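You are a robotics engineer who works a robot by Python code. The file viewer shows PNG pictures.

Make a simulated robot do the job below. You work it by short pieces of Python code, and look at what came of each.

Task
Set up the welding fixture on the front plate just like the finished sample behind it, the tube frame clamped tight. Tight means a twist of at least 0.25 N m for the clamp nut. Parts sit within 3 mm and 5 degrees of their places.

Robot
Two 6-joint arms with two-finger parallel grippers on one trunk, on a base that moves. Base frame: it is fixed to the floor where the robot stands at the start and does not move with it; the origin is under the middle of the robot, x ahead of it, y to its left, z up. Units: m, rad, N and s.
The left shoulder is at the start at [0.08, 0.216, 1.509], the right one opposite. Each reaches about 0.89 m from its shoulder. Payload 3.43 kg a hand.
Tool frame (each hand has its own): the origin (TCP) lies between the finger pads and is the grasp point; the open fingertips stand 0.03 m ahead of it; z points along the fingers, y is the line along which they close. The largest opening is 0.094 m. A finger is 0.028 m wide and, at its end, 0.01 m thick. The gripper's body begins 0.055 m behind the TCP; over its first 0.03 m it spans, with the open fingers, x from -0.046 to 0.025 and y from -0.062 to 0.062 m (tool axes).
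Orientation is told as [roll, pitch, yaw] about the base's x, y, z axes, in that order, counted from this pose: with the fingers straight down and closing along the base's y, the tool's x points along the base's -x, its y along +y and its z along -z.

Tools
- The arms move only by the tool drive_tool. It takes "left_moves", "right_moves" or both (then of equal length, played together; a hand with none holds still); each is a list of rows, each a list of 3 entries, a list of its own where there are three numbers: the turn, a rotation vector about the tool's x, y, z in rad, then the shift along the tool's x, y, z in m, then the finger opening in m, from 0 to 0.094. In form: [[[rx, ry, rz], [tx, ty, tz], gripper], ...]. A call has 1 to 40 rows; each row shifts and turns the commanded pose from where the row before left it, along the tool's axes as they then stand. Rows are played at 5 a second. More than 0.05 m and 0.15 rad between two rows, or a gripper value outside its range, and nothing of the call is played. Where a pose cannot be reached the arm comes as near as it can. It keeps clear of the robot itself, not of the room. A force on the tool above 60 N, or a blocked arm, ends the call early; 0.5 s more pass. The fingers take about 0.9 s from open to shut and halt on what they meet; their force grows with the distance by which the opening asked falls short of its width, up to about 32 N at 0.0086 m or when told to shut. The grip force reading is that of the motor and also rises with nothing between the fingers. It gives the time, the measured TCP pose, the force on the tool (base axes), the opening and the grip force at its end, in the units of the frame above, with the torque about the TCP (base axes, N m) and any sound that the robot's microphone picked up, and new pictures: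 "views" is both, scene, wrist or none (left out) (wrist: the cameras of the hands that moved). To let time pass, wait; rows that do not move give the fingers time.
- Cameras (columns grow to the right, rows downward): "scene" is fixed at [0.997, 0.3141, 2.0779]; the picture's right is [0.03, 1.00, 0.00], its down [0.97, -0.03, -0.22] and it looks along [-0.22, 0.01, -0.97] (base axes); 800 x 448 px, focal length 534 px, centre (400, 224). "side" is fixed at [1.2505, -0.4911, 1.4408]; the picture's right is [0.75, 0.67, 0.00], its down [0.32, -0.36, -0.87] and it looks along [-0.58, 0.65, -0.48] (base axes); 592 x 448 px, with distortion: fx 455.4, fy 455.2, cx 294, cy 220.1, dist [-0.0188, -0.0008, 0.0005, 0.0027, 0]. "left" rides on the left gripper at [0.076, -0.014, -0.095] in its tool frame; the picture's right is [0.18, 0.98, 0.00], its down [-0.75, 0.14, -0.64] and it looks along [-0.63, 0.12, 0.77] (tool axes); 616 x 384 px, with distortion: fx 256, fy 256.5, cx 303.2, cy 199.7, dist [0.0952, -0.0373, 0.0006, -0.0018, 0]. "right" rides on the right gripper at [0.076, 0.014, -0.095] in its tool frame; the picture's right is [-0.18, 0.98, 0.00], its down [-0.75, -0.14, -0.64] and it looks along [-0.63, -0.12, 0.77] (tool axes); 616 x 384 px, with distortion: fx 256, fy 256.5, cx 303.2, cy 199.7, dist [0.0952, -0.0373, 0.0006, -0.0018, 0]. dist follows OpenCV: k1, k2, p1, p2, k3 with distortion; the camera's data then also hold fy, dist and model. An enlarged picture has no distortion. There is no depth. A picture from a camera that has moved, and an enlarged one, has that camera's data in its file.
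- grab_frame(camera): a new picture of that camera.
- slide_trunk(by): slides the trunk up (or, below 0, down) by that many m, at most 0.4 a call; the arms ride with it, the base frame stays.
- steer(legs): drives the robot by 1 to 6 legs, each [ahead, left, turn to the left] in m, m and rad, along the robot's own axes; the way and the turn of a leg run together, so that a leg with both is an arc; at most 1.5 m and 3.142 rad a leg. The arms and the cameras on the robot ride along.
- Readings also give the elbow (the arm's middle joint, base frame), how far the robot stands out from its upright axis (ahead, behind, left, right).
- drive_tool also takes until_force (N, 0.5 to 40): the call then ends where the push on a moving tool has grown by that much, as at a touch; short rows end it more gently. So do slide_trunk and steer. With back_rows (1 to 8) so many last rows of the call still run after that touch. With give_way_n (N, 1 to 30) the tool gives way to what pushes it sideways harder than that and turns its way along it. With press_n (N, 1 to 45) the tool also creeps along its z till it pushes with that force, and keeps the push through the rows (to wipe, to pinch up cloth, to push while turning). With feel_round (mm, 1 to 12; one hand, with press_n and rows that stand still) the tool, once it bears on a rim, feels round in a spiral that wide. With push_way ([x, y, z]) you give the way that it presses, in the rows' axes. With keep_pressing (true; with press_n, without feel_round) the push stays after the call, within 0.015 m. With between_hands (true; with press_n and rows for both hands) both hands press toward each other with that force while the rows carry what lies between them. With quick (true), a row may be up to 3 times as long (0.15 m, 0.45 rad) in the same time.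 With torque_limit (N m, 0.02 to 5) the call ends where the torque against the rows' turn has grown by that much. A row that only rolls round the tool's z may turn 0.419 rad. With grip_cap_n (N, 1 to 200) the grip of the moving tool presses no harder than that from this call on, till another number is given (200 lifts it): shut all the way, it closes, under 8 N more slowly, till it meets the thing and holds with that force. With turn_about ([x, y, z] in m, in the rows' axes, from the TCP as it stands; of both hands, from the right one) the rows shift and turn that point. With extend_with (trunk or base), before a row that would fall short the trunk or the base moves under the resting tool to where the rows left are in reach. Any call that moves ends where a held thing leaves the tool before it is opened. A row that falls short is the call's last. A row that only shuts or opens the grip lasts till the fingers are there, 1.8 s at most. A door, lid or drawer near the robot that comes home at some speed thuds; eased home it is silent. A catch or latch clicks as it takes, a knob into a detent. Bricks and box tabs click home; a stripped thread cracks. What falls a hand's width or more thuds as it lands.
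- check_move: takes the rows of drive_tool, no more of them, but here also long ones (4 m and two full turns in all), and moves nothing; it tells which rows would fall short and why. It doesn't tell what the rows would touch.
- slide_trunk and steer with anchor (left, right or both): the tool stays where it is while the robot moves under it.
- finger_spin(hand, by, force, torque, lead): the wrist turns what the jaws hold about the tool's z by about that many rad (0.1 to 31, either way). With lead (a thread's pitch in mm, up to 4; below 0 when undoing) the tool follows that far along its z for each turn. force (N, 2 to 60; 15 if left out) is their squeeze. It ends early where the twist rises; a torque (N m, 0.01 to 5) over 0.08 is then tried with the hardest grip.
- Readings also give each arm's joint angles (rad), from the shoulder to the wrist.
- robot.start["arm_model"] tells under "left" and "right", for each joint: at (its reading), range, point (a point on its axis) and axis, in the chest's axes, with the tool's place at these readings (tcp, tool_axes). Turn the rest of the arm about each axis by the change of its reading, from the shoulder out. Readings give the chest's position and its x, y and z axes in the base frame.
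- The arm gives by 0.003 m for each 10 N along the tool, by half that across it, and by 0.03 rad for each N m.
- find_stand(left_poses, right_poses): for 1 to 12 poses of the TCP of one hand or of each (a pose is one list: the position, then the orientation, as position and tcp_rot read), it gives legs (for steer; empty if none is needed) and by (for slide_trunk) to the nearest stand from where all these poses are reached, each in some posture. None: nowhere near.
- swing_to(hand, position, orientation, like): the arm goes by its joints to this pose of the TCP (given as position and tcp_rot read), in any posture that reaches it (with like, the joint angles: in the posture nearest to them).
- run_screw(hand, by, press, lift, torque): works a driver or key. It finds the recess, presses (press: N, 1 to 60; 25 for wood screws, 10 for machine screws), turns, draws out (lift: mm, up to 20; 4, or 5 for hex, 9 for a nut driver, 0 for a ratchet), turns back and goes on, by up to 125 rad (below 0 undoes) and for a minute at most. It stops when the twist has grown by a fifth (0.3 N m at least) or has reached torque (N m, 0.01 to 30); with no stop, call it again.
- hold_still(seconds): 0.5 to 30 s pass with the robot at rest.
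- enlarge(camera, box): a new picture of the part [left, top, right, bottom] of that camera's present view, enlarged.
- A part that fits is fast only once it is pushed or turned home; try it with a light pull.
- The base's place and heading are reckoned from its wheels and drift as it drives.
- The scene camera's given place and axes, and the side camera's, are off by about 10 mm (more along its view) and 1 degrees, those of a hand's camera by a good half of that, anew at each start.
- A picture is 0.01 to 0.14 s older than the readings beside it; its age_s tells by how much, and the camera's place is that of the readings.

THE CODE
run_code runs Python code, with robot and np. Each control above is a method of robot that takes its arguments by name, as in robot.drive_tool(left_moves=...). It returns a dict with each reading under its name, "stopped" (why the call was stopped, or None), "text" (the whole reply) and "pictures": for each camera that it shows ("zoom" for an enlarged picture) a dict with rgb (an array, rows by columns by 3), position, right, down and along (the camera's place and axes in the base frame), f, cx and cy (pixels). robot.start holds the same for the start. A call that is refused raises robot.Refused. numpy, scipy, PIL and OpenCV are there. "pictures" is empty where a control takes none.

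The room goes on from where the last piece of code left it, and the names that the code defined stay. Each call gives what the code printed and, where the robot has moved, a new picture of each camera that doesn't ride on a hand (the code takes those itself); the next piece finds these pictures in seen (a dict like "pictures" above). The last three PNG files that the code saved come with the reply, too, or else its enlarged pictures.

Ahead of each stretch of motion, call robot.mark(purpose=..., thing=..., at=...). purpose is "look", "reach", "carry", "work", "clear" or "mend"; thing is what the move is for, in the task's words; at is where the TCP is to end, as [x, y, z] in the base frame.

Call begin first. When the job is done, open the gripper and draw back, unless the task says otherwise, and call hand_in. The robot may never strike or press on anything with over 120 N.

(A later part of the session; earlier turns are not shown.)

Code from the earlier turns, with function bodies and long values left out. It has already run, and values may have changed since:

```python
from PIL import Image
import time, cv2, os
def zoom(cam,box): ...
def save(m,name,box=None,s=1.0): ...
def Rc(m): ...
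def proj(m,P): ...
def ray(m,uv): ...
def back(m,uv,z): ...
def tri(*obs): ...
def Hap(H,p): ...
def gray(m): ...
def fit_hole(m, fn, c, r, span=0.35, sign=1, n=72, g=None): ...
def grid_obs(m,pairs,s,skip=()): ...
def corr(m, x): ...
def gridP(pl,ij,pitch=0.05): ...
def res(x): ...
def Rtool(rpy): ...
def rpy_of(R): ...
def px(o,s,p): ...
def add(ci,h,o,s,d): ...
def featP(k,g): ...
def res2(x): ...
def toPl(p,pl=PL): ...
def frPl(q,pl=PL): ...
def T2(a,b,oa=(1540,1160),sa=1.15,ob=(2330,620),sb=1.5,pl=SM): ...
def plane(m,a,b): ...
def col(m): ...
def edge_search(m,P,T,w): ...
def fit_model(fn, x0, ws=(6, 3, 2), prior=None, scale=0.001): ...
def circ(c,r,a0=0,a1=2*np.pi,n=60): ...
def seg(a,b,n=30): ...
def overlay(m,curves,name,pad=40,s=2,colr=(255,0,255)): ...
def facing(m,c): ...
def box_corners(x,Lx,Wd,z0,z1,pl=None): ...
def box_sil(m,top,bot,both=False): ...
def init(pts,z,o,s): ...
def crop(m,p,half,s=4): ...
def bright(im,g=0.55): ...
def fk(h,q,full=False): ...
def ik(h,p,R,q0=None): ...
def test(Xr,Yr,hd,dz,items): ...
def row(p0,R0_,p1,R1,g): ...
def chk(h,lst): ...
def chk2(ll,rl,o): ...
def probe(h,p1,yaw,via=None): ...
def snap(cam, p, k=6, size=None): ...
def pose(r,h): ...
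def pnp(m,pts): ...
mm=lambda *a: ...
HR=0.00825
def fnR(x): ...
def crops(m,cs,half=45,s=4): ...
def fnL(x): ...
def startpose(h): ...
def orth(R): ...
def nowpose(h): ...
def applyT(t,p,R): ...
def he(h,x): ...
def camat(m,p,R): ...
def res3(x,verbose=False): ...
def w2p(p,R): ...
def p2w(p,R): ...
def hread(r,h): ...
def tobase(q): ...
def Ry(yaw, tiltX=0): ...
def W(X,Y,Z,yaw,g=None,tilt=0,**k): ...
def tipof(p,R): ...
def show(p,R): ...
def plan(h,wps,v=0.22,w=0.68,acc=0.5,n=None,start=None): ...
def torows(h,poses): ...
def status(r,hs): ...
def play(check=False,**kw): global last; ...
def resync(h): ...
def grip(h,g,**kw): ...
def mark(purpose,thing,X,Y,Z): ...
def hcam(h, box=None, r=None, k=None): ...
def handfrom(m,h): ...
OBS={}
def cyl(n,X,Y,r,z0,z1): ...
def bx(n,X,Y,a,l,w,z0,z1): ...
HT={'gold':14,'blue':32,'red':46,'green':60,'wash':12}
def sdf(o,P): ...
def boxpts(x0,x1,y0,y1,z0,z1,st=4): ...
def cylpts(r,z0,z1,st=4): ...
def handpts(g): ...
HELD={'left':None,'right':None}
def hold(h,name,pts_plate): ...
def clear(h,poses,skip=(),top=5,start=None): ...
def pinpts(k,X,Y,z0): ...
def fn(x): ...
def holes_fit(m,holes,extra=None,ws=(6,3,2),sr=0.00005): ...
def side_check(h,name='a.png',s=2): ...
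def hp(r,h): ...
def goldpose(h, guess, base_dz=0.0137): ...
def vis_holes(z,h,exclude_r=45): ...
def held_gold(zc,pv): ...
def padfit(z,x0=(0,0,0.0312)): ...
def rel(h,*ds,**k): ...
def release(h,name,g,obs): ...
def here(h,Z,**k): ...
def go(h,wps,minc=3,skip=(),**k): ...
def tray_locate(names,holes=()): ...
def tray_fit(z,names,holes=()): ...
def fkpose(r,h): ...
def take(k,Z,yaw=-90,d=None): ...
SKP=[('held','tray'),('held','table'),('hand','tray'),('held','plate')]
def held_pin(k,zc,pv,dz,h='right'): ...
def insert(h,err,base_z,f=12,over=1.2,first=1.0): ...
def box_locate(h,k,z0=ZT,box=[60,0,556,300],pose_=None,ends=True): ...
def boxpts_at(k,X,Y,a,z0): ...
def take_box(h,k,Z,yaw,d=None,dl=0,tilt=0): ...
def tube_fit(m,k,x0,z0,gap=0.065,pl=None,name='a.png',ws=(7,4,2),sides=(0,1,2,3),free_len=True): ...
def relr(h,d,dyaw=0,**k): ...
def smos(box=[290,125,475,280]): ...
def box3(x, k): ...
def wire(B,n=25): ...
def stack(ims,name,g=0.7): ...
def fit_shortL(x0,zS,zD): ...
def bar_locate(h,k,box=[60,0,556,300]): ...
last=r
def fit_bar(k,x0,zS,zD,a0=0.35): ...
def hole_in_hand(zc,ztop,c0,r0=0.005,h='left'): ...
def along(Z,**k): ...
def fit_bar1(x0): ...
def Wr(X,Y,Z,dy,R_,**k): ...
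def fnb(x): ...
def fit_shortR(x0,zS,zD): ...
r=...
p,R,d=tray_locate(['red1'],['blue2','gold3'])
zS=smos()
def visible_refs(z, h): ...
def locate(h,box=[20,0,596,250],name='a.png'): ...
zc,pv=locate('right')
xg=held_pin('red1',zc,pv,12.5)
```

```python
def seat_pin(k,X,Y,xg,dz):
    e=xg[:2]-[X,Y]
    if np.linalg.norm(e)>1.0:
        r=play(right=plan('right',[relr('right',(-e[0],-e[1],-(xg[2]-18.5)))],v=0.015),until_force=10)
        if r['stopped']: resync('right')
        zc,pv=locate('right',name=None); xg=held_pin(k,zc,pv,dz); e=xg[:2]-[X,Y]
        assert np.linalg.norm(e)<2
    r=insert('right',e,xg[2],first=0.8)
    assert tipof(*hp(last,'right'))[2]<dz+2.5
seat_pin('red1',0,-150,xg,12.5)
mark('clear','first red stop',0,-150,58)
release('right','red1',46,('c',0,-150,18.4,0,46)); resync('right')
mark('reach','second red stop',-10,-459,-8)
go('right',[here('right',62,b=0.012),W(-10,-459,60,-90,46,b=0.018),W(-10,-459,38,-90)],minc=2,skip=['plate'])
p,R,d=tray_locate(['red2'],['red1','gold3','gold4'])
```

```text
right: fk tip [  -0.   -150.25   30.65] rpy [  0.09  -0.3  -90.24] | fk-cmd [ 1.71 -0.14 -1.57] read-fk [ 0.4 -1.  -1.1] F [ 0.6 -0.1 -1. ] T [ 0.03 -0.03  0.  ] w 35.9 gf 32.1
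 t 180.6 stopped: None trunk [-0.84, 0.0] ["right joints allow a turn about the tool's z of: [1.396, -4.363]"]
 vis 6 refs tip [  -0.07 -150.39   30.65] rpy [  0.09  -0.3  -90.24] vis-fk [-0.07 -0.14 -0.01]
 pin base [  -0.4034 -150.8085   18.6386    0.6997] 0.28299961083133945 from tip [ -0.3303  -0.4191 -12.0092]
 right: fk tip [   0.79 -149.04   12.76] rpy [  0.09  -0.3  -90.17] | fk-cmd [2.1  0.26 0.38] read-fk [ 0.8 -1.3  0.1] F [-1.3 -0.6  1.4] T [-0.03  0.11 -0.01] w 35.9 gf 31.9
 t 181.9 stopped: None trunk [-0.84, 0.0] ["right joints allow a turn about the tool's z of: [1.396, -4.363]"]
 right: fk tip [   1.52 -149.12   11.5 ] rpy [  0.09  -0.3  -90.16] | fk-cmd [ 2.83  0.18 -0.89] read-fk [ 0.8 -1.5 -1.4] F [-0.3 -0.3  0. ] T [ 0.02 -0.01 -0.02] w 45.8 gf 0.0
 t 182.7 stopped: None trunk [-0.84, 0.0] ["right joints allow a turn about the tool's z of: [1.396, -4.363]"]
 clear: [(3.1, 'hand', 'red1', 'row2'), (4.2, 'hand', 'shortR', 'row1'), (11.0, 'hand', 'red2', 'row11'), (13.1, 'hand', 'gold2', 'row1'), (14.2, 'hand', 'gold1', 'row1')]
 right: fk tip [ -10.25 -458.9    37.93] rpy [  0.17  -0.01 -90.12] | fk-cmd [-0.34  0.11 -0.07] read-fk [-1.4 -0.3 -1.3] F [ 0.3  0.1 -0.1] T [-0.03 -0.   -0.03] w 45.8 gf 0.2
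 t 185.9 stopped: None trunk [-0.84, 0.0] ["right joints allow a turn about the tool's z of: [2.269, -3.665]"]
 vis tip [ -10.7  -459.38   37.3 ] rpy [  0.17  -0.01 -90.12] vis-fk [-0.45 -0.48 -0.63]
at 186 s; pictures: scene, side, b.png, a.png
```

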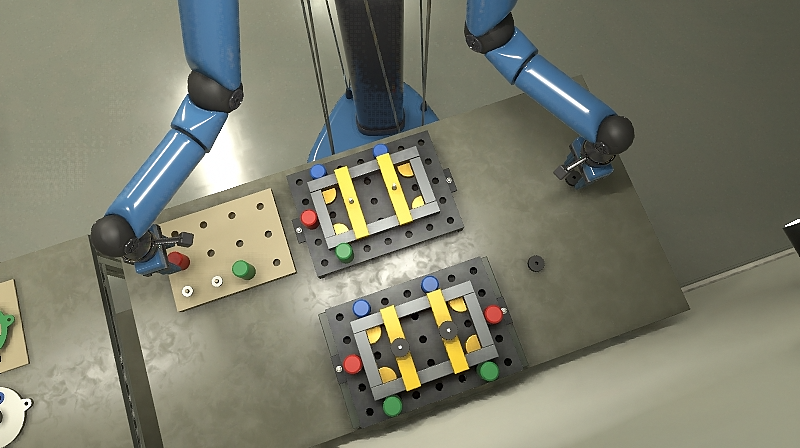

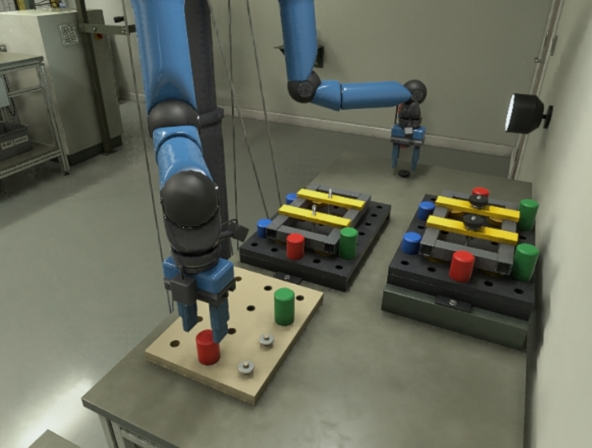

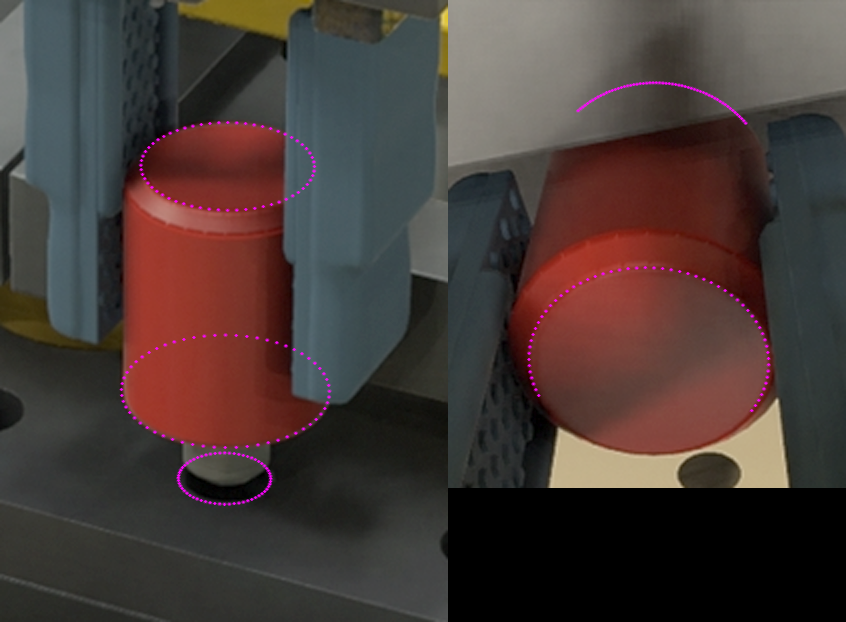

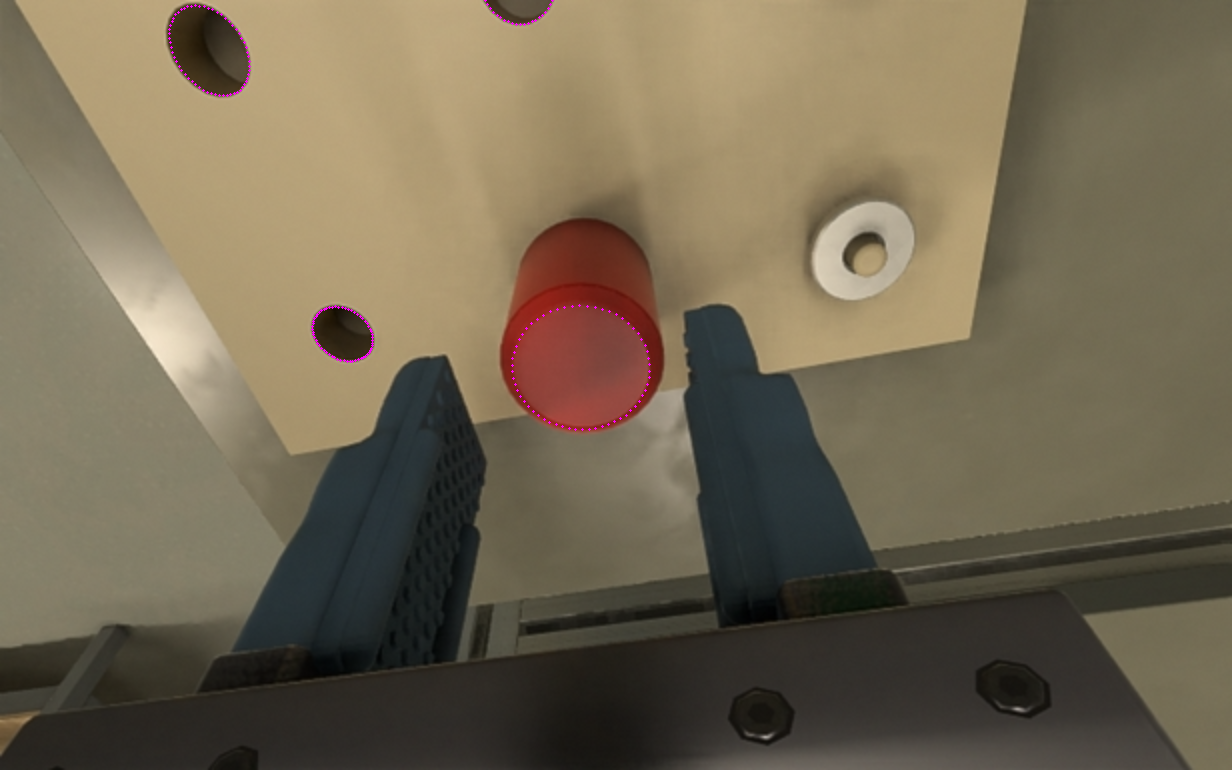

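```python
take('red2',-8,-90,d=d)
mark('carry','second red stop',0,150,10)
pr=plan('right',[here('right',14,v=0.06,b=0),here('right',60,b=0.025),W(8,-230,92,-90,b=0.06),W(32,-50,94,-90,b=0.05),W(30,70,94,-90,b=0.04),W(0,158,92,-90,b=0.02),W(0,153,32,-90,v=0.08)],v=0.2,acc=0.4)
assert clear('right',pr,skip=SKP)>2.5 and play(check=True,right=pr)
r=play(right=pr)
zc,pv=locate('right')
def held_pin(k,zc,pv,dz,h='right',side=None):
    H=HT[k[:-1]]/1000; tp=tipof(*pv); zs=snap('side',frPl(tp/1000)); z2=hcam(h,[170,90,450,310]); z2=camat(z2,zc['position'],Rc(zc))
    yaw=np.degrees(rpy_of(pv[1])[2]); side=side or ('left' if abs(yaw+90)<20 else 'right')
    def fn(x):
        c=frPl(x[:3]); t=c+[0,0,H]; aD=facing(zs,c); aH=facing(z2,c)
        zz=corr(z2,np.r_[0,0,0,0,0,x[3]]); zz['c']=col(z2)
        o=[(zz,*circ(t,0.015,aH-2.0,aH+2.0)),(zz,*circ(c,0.0184,aH-0.8,aH+0.8))]
        if side=='left': o+=[(zs,*circ(c,0.0184,aD-1.4,aD+0.3)),(zs,*circ(t,0.015,aD+3.0,aD+6.2))]
        elif side=='topleft': o+=[(zs,*circ(t,0.015,aD+2.6,aD+6.6,n=90))]
        else: o+=[(zs,*circ(c,0.0184,aD-0.1,aD+1.4)),(zs,*circ(t,0.015,aD-0.1,aD+3.2))]
        return o
    x,e,n=fit_model(fn,np.r_[tp/1000-[0,0,dz/1000],0],ws=(7,4,2),prior=lambda x:np.repeat(x[3]/0.001*0.3,20)); print(' pin base',x*1000,e,'from tip',x[:3]*1000-tp)
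    cs=[circ(frPl(x[:3]),0.0184)[0],circ(frPl(x[:3])+[0,0,H],0.015)[0],circ(frPl([x[0],x[1],0]),HR)[0]]
    a=overlay(zs,cs,None,s=2,pad=60); b=overlay(fn(x)[0][0],[P for m,P,T in fn(x)[:2]],None,s=2)
    stack([a,b],'b.png',0.75)
    return x[:3]*1000
xg=held_pin('red2',zc,pv,10,side='topleft')
```

```text
right: fk tip [ -10.82 -458.26   -7.86] rpy [  0.17  -0.01 -90.25] | fk-cmd [-0.91  0.75  0.14] read-fk [-0.4  0.2 -1.1] F [-0.5 -0.9  0. ] T [-0.01 -0.05 -0.02] w 45.8 gf 0.0
 t 187.2 stopped: None trunk [-0.84, 0.0] ["right joints allow a turn about the tool's z of: [2.269, -3.665]"]
 right: fk tip [ -10.6  -457.82   -8.37] rpy [ -0.27   0.13 -90.13] | fk-cmd [-0.46  1.11 -0.38] read-fk [-0.6 -0.2 -1.1] F [ 0.1 -0.  -0.6] T [-0.    0.05 -0.04] w 35.6 gf 32.0
 t 188.1 stopped: None trunk [-0.84, 0.0] ["right joints allow a turn about the tool's z of: [2.269, -3.665]"]
 clear: [(3.7, 'held', 'shortL', 'row24'), (9.2, 'hand', 'shortL', 'row24'), (12.3, 'held', 'stud2', 'row17'), (12.9, 'held', 'stud1', 'row15'), (14.1, 'held', 'bar1', 'row14')]
24 rows: every row is in reach
 right: fk tip [ -0.56 152.92  31.61] rpy [ -0.26   0.13 -90.2 ] | fk-cmd [-0.43 -0.15 -0.39] read-fk [ 0.7  0.3 -1.8] F [ 0.3  0.1 -1.4] T [ 0.01 -0.   -0.01] w 35.6 gf 31.9
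 t 193.4 stopped: None trunk [-0.84, 0.0] ["right joints allow a turn about the tool's z of: [0.698, -5.236]"]
 vis 5 refs tip [ -0.98 153.2   31.89] rpy [ -0.26   0.13 -90.2 ] vis-fk [-0.42  0.28  0.28]
 pin base [ -1.0346 152.2362  22.2296  -0.639 ] 0.2348020976407757 from tip [-0.0504 -0.9645 -9.6576]
at 193 s; pictures: scene, side, a.png, b.png
```

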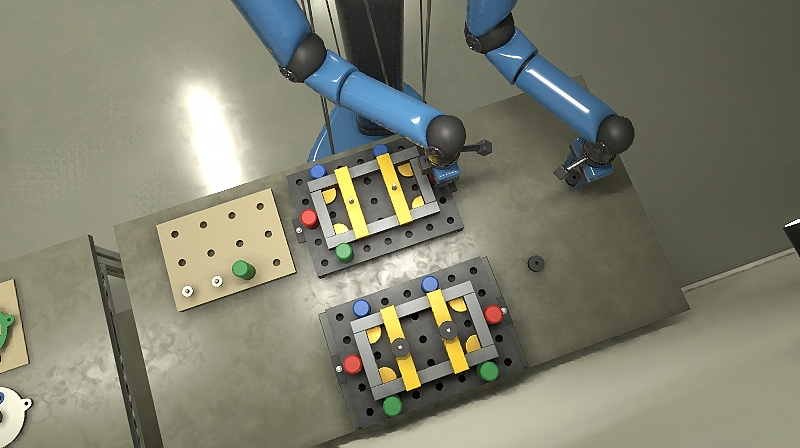

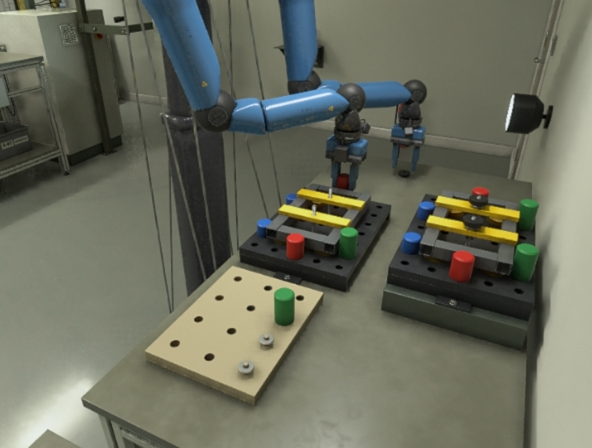

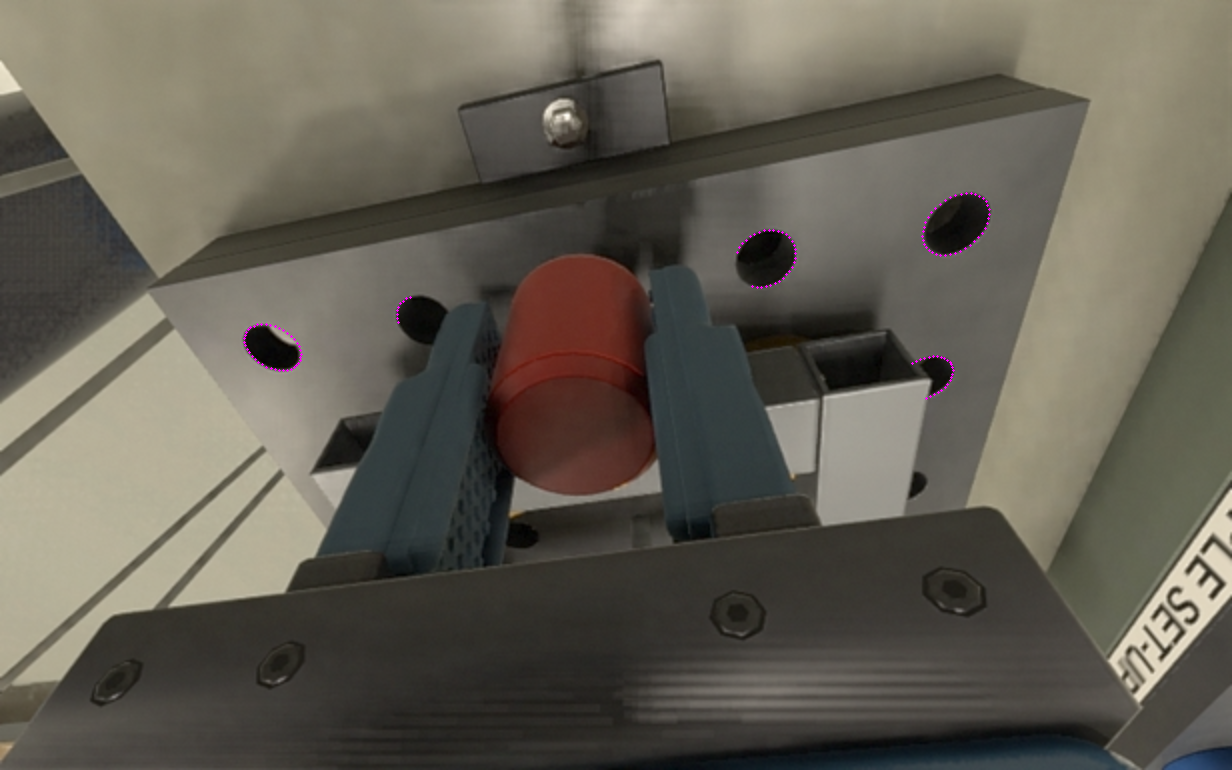

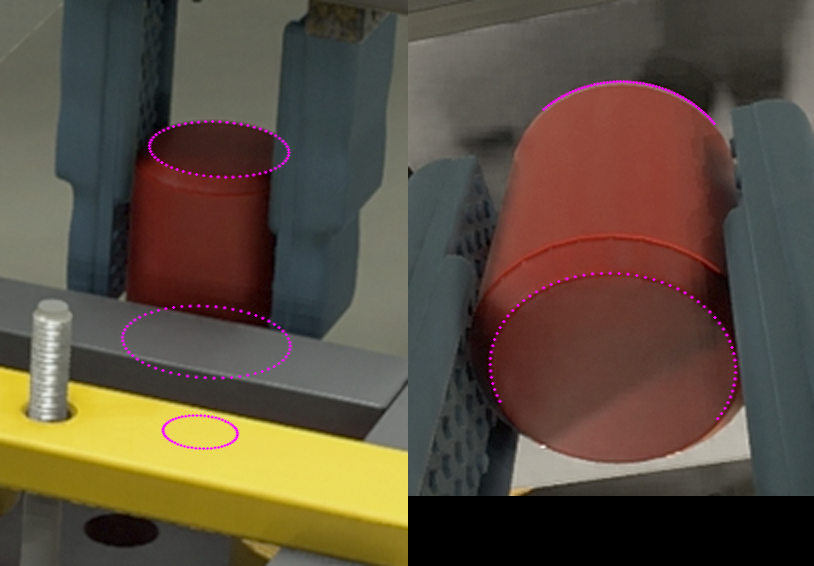

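```python
print(xg)
status(last,['left','right'])
```

```text
[ -1.0346 152.2362  22.2296]
 left: fk tip [ 90.86 467.87 -10.39] rpy [-0.27 -0.26 90.17] | fk-cmd [-2.48  0.13  1.6 ] read-fk [-1.1 -2.  -0.3] F [-0.1 -0.3 -0.1] T [ 0.03 -0.01  0.01] w 50.0 gf 0.0
 right: fk tip [ -0.56 152.92  31.61] rpy [ -0.26   0.13 -90.2 ] | fk-cmd [-0.43 -0.15 -0.39] read-fk [ 0.7  0.3 -1.8] F [ 0.3  0.1 -1.4] T [ 0.01 -0.   -0.01] w 35.6 gf 31.9
 t 193.4 stopped: None trunk [-0.84, 0.0] ["right joints allow a turn about the tool's z of: [0.698, -5.236]"]
at 193 s; pictures: none, as the robot has not moved
```

```python
a=robot.grab_frame(camera='scene')['pictures']['scene']['rgb']; b=robot.grab_frame(camera='side')['pictures']['side']['rgb']; c=robot.grab_frame(camera='right')['pictures']['right']['rgb']
Image.fromarray(cv2.resize(a,None,fx=2,fy=2)).save('a.png');Image.fromarray(cv2.resize(b,None,fx=2,fy=2)).save('b.png');Image.fromarray(cv2.resize(c,None,fx=2,fy=2)).save('c.png')
```

```text
at 193 s; pictures: a.png, b.png, c.png
```

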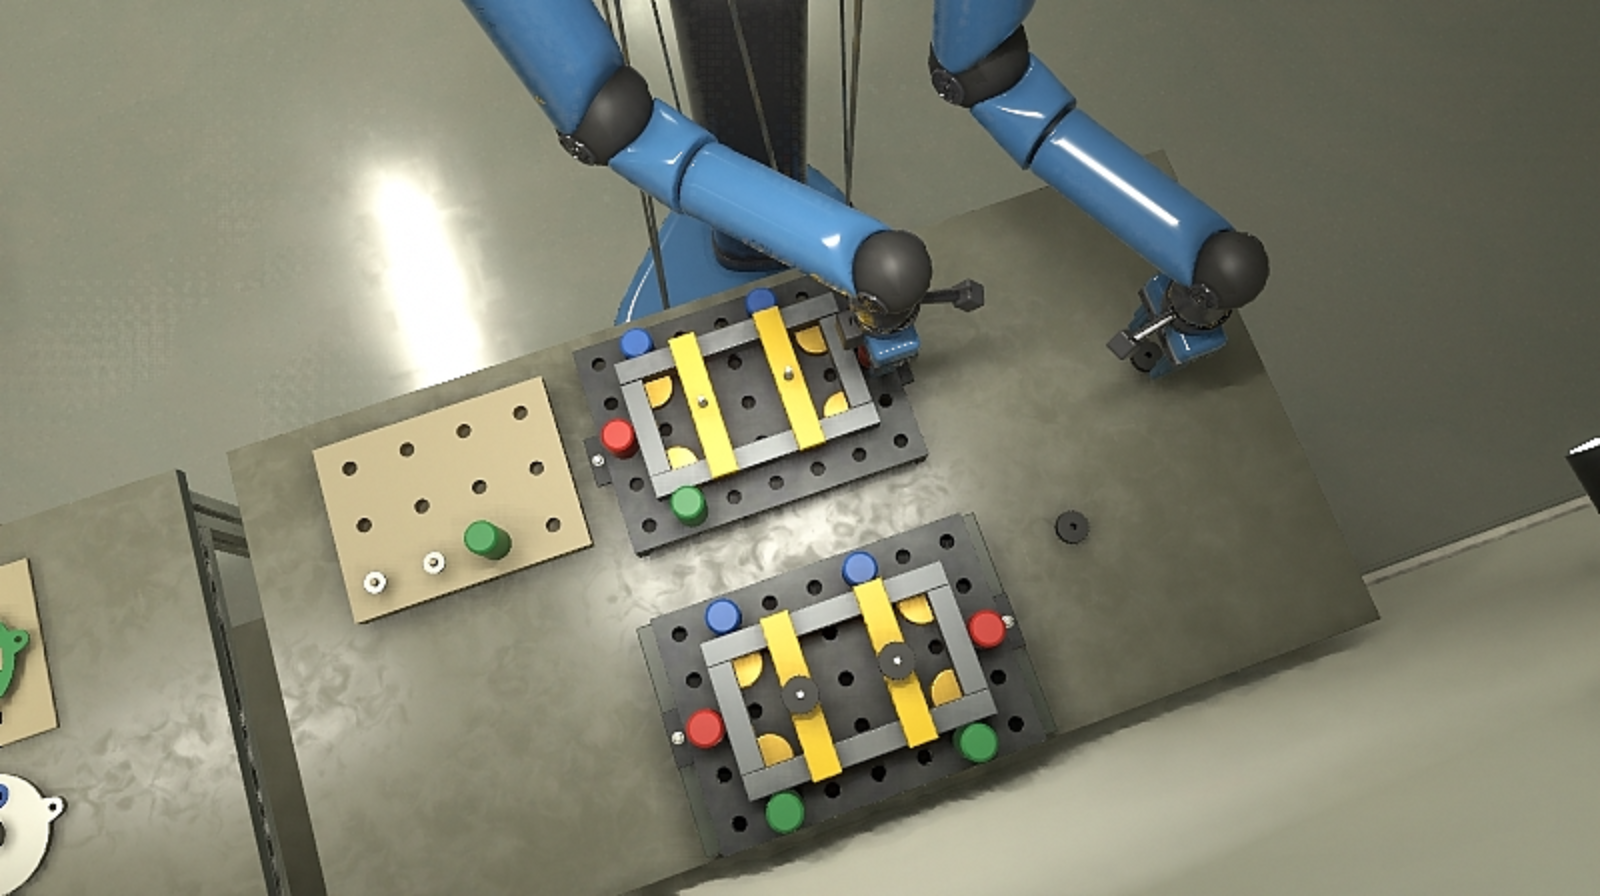

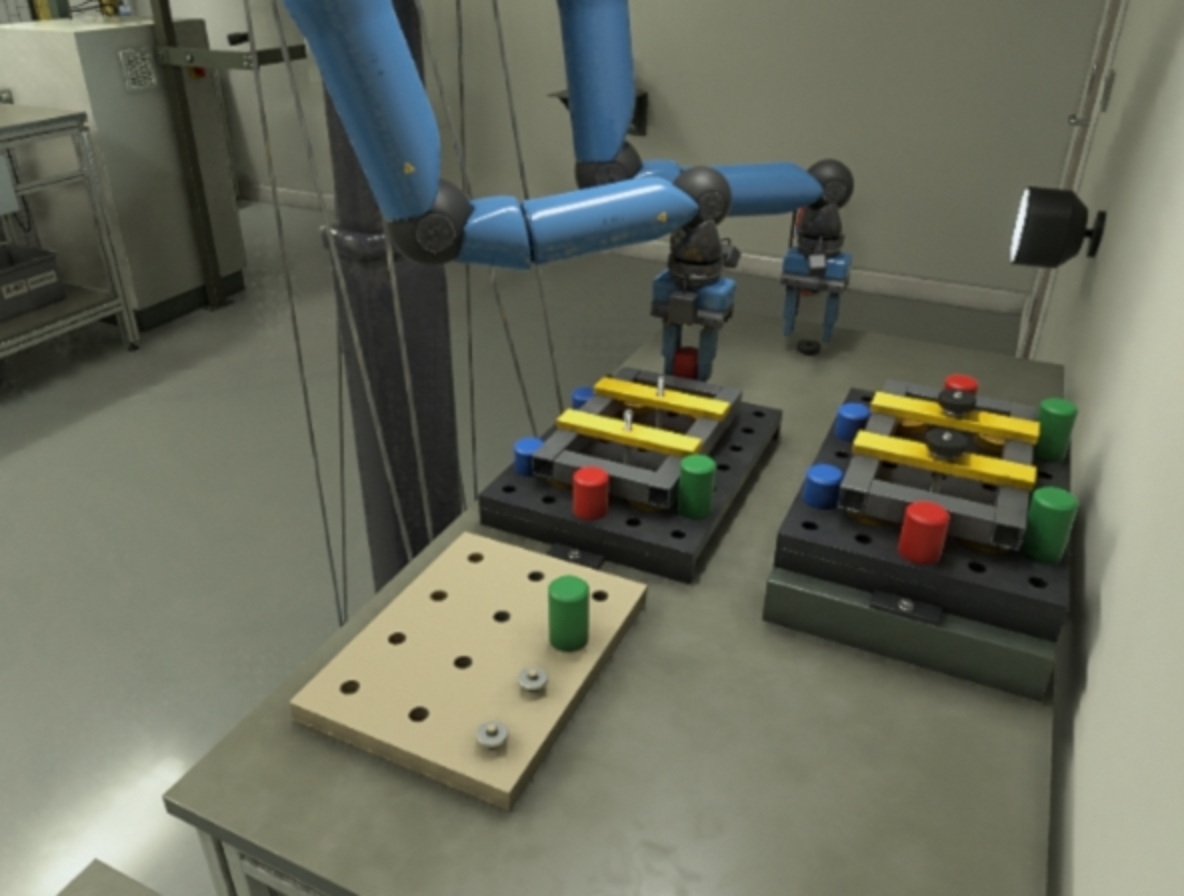

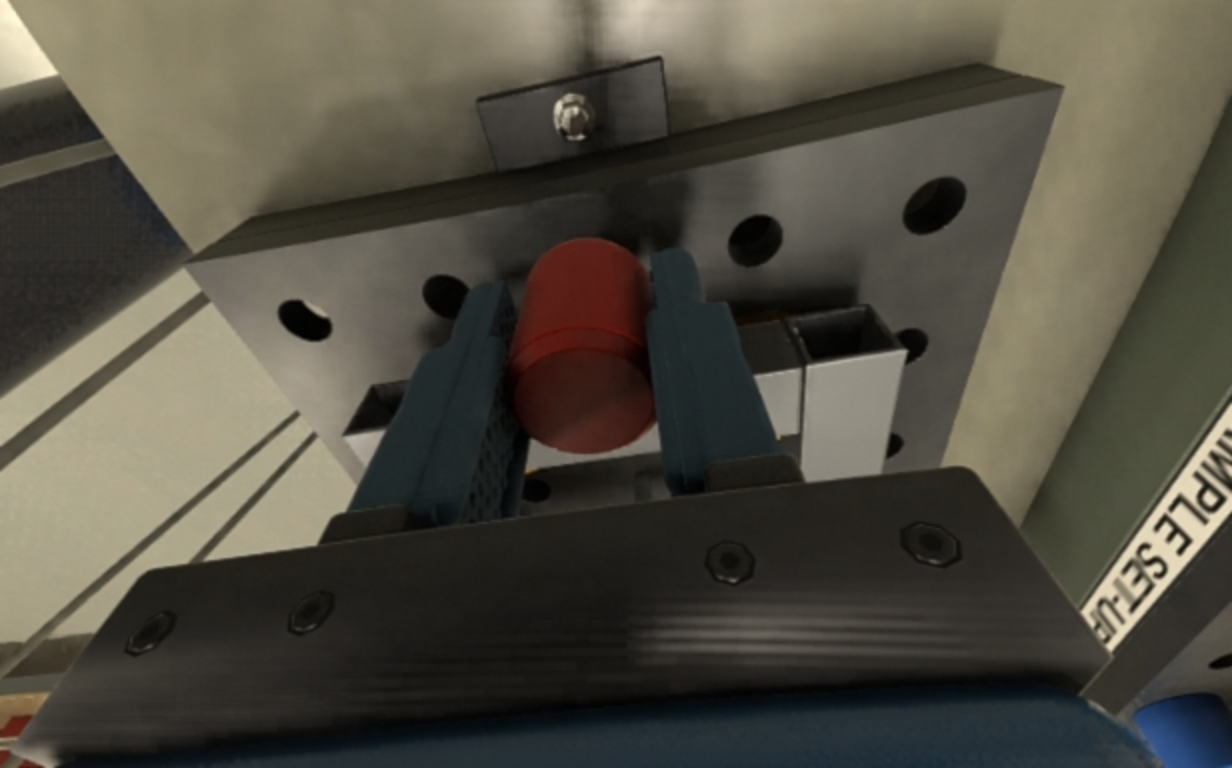

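```python
e=xg[:2]-[0,150]
r=play(right=plan('right',[relr('right',(-e[0],-e[1],-(xg[2]-18.5)))],v=0.015),until_force=10)
if r['stopped']: resync('right')
zc,pv=locate('right'); xg=held_pin('red2',zc,pv,10,side='topleft'); print(xg[:2]-[0,150])
```

```text
right: fk tip [  0.36 150.44  27.58] rpy [ -0.3    0.1  -90.21] | fk-cmd [-0.52 -0.37 -0.7 ] read-fk [ 0.1 -0.2 -0.7] F [-0.  -0.1 -1.2] T [ 0.01 -0.   -0.02] w 35.6 gf 32.2
 t 194.3 stopped: None trunk [-0.84, 0.0] ["right joints allow a turn about the tool's z of: [0.698, -5.236]"]
 vis 5 refs tip [ -0.08 151.17  27.95] rpy [ -0.3    0.1  -90.21] vis-fk [-0.44  0.73  0.37]
 pin base [ -0.0975 150.2377  18.5022  -0.5016] 0.22281119894422352 from tip [-0.0136 -0.9319 -9.4431]
[-0.0975  0.2377]
at 194 s; pictures: scene, side, a.png, b.png
```

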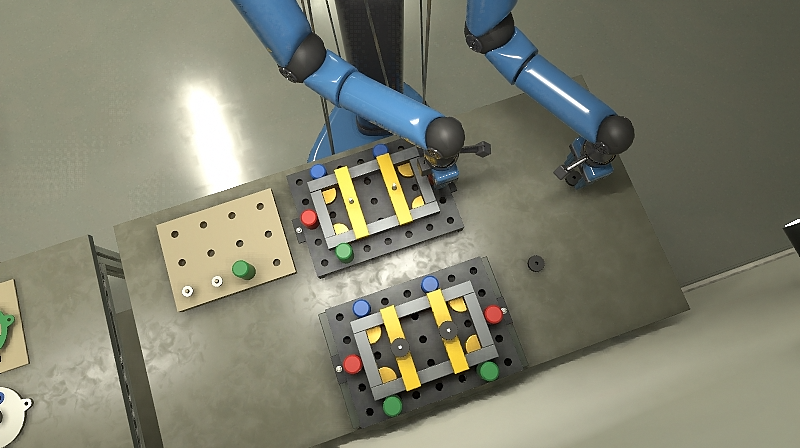

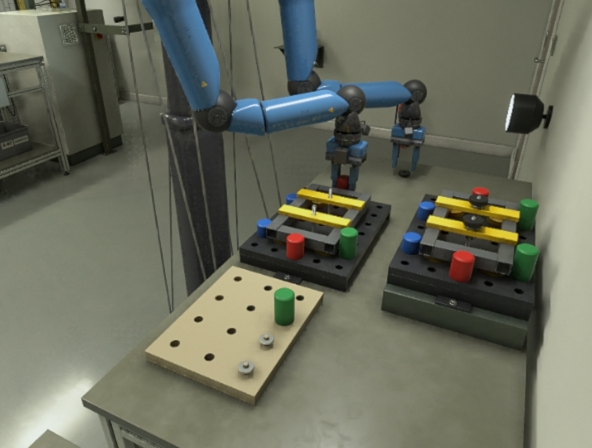

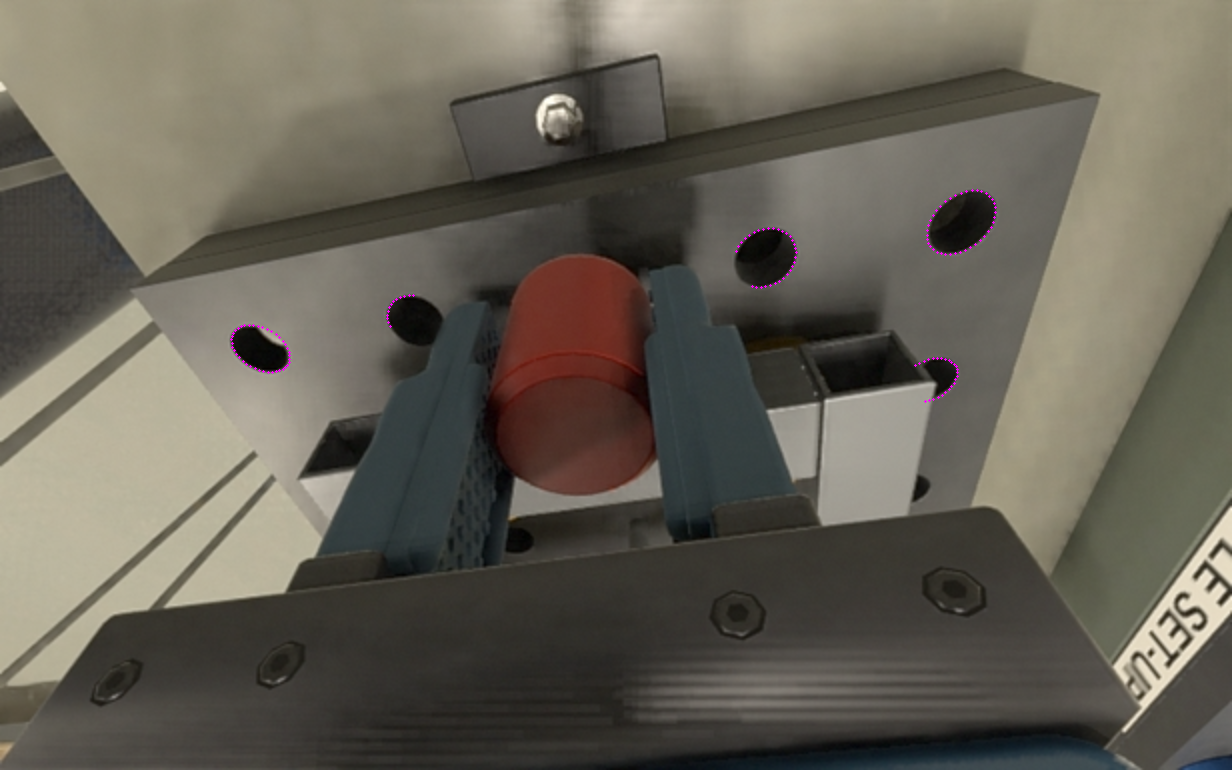

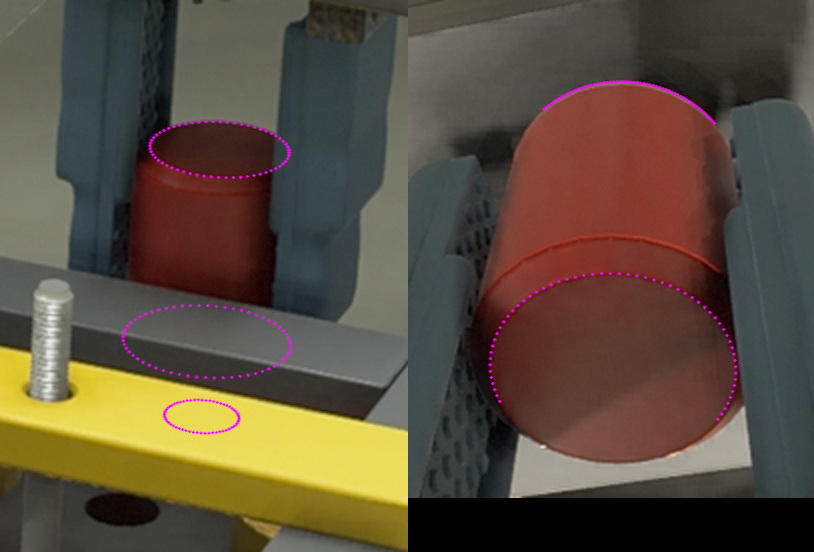

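```python
e=xg[:2]-[0,150]
r=insert('right',e,xg[2],first=0.8)
print(tipof(*hp(last,'right')))
```

```text
right: fk tip [  1.59 151.45   9.75] rpy [ -0.21   0.17 -90.17] | fk-cmd [0.57 0.84 1.18] read-fk [ 0.  -2.2 -1.9] F [-1.  -0.8 -1.2] T [-0.01  0.02  0.02] w 35.6 gf 32.1
 t 195.6 stopped: None trunk [-0.84, 0.0] ["right joints allow a turn about the tool's z of: [0.698, -5.236]"]
[  1.5946 151.4543   9.7491]
at 196 s; pictures: scene, side
```

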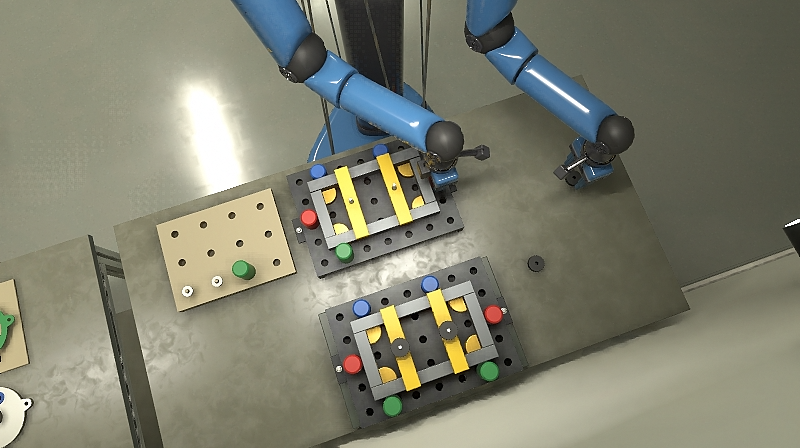

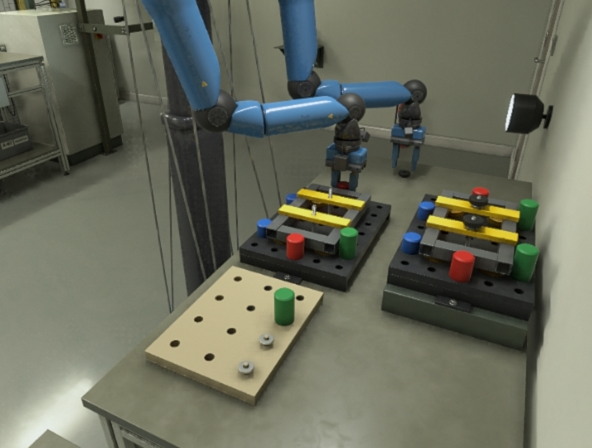

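```python
mark('clear','second red stop',0,150,62)
r=release('right','red2',46,('c',0,150,18.4,0,46)); resync('right')
wps=[W(1,151,66,-90,b=0.012,v=0.15),W(30,100,88,-90,g=50,b=0.04),W(48,-150,84,-90,b=0.05),W(60,-323,66,-90,b=0.02),W(60,-323,46,-90,v=0.1)]
pr=plan('right',wps); c=clear('right',pr,skip=SKP); ok=play(check=True,right=pr)
assert ok and c>0.5
mark('reach','second green stop',60,-323,24.5)
r=play(right=pr)
p,R,d=tray_locate(['green2','wash1','wash2'],holes=['green1','blue1','blue2'])
```

```text
right: fk tip [  1.87 151.07   9.11] rpy [ -0.14   0.08 -90.23] | fk-cmd [0.81 0.5  0.54] read-fk [ 0.1 -1.7 -1.5] F [ 0.5  0.2 -0.6] T [ 0.02  0.   -0.01] w 45.6 gf 0.1
 t 196.3 stopped: None trunk [-0.84, 0.0] ["right joints allow a turn about the tool's z of: [0.698, -5.236]"]
 clear: [(2.7, 'hand', 'red2', 'row1'), (6.3, 'hand', 'shortL', 'row1'), (7.7, 'hand', 'green2', 'row16'), (10.9, 'hand', 'plate', 'row1'), (11.3, 'hand', 'stud1', 'row8')]
16 rows: every row is in reach
 right: fk tip [  59.94 -323.34   45.13] rpy [ -0.04   0.02 -89.73] | fk-cmd [-0.04 -0.35 -0.87] read-fk [ 0.3 -0.1 -0.8] F [-0.1 -0.3  0.8] T [-0.   -0.01  0.  ] w 50.0 gf 0.1
 t 199.9 stopped: None trunk [-0.84, 0.0] ["right joints allow a turn about the tool's z of: [1.92, -4.014]"]
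 vis tip [  60.13 -323.6    45.87] rpy [ -0.04   0.01 -89.74] vis-fk [ 0.19 -0.26  0.74]
at 200 s; pictures: scene, side, a.png
```

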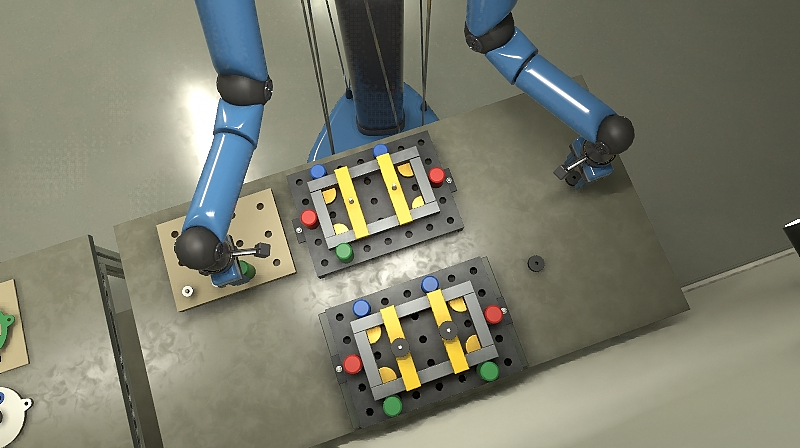

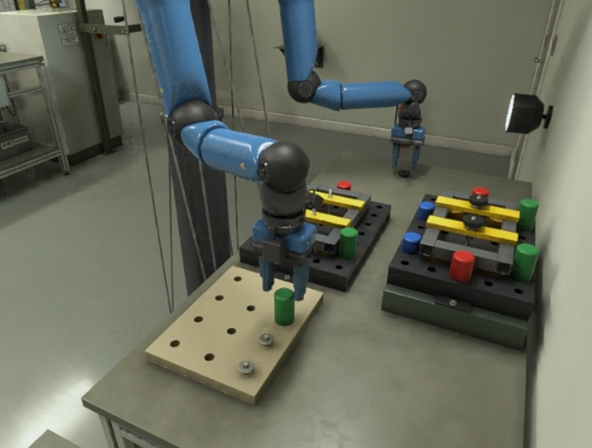

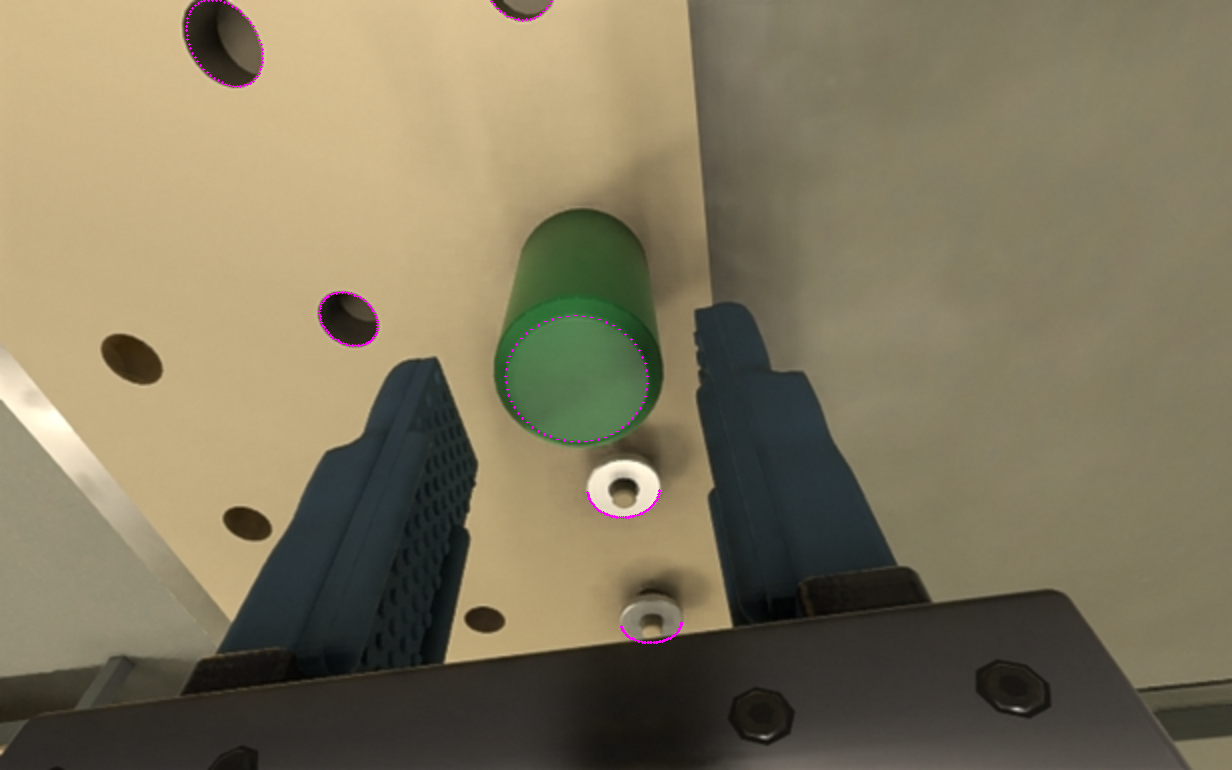

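```python
take('green2',24.5,-90,d)
print('tip',tipof(*hp(last,'right')))
zt=tipof(*hp(last,'right'))[2]+d[2]*0; dzg=zt+18; print('tips above base',dzg)
wps=[W(60,-323,zt+24,-90,b=0.004,v=0.07),W(70,-300,zt+46,-90,b=0.02,v=0.15),W(152,-165,dzg+28,-90,b=0.05),W(150,20,dzg+28,-90,b=0.05),W(112,96,dzg+27,-90,b=0.015),W(102.3,100,dzg+22.5,-90,v=0.07)]
pr=plan('right',wps); c=clear('right',pr,skip=SKP); ok=play(check=True,right=pr)
```

```text
right: fk tip [  59.95 -322.39   24.33] rpy [ -0.05  -0.1  -90.26] | fk-cmd [-0.02  0.67 -0.17] read-fk [ 1.3 -1.1 -0.7] F [ 0.  -0.3  0.1] T [-0.01 -0.01  0.01] w 50.0 gf 0.1
 t 200.9 stopped: None trunk [-0.84, 0.0] ["right joints allow a turn about the tool's z of: [1.92, -4.014]"]
 right: fk tip [  60.25 -322.55   24.44] rpy [ -0.05  -0.1  -90.26] | fk-cmd [ 0.28  0.5  -0.06] read-fk [ 1.3 -0.9 -0.8] F [-1.7  0.7  0.8] T [0.01 0.05 0.  ] w 35.8 gf 31.9
 t 202.0 stopped: None trunk [-0.84, 0.0] ["right joints allow a turn about the tool's z of: [1.92, -4.014]"]
tip [  60.2545 -322.5525   24.4442]
tips above base 42.44420196340914
 clear: [(3.5, 'held', 'tubeB', 'row15'), (11.1, 'hand', 'green1', 'row9'), (12.1, 'held', 'gold4', 'row15'), (14.1, 'held', 'green1', 'row9'), (19.6, 'hand', 'bar2', 'row14')]
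15 rows: every row is in reach
at 202 s; pictures: scene, side
```

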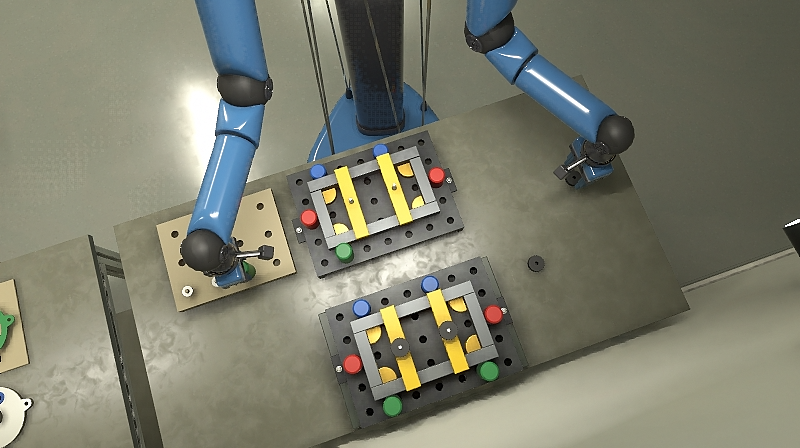

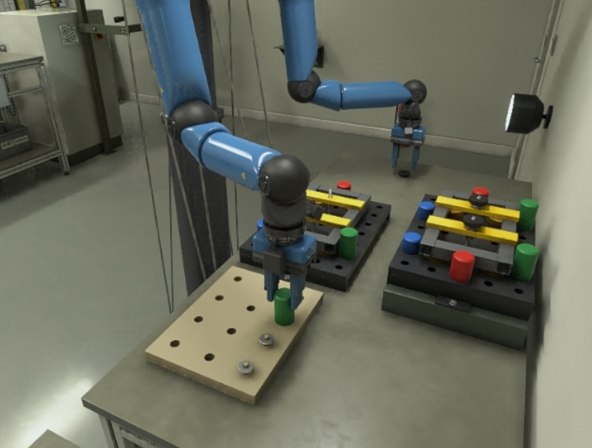

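```python
wps[-1]=W(102.8,100,dzg+23,-90,v=0.07)
mark('carry','second green stop',100,100,dzg)
r=go('right',wps,2.5,skip=SKP)
zc,pv=locate('right'); xg=held_pin('green2',zc,pv,dzg); print(xg[:2]-[100,100])
```

```text
clear: [(4.0, 'held', 'tubeB', 'row15'), (11.1, 'hand', 'green1', 'row9'), (12.8, 'held', 'gold4', 'row15'), (14.1, 'held', 'green1', 'row9'), (19.6, 'hand', 'bar2', 'row14')]
 right: fk tip [102.67  99.77  64.63] rpy [ -0.09  -0.07 -90.36] | fk-cmd [-0.08 -0.2  -0.81] read-fk [ 0.5  0.4 -0.6] F [-0.3  0.4 -2.5] T [ 0.02 -0.02 -0.01] w 35.8 gf 31.7
 t 205.4 stopped: None trunk [-0.84, 0.0] ["right joints allow a turn about the tool's z of: [0.873, -4.887]"]
 vis 7 refs tip [102.47  99.98  64.42] rpy [ -0.09  -0.07 -90.36] vis-fk [-0.21  0.21 -0.21]
 pin base [102.4501  99.6786  21.912   -0.8375] 0.25073760533101663 from tip [ -0.0158  -0.3016 -42.5071]
[ 2.4501 -0.3214]
at 205 s; pictures: scene, side, a.png, b.png
```

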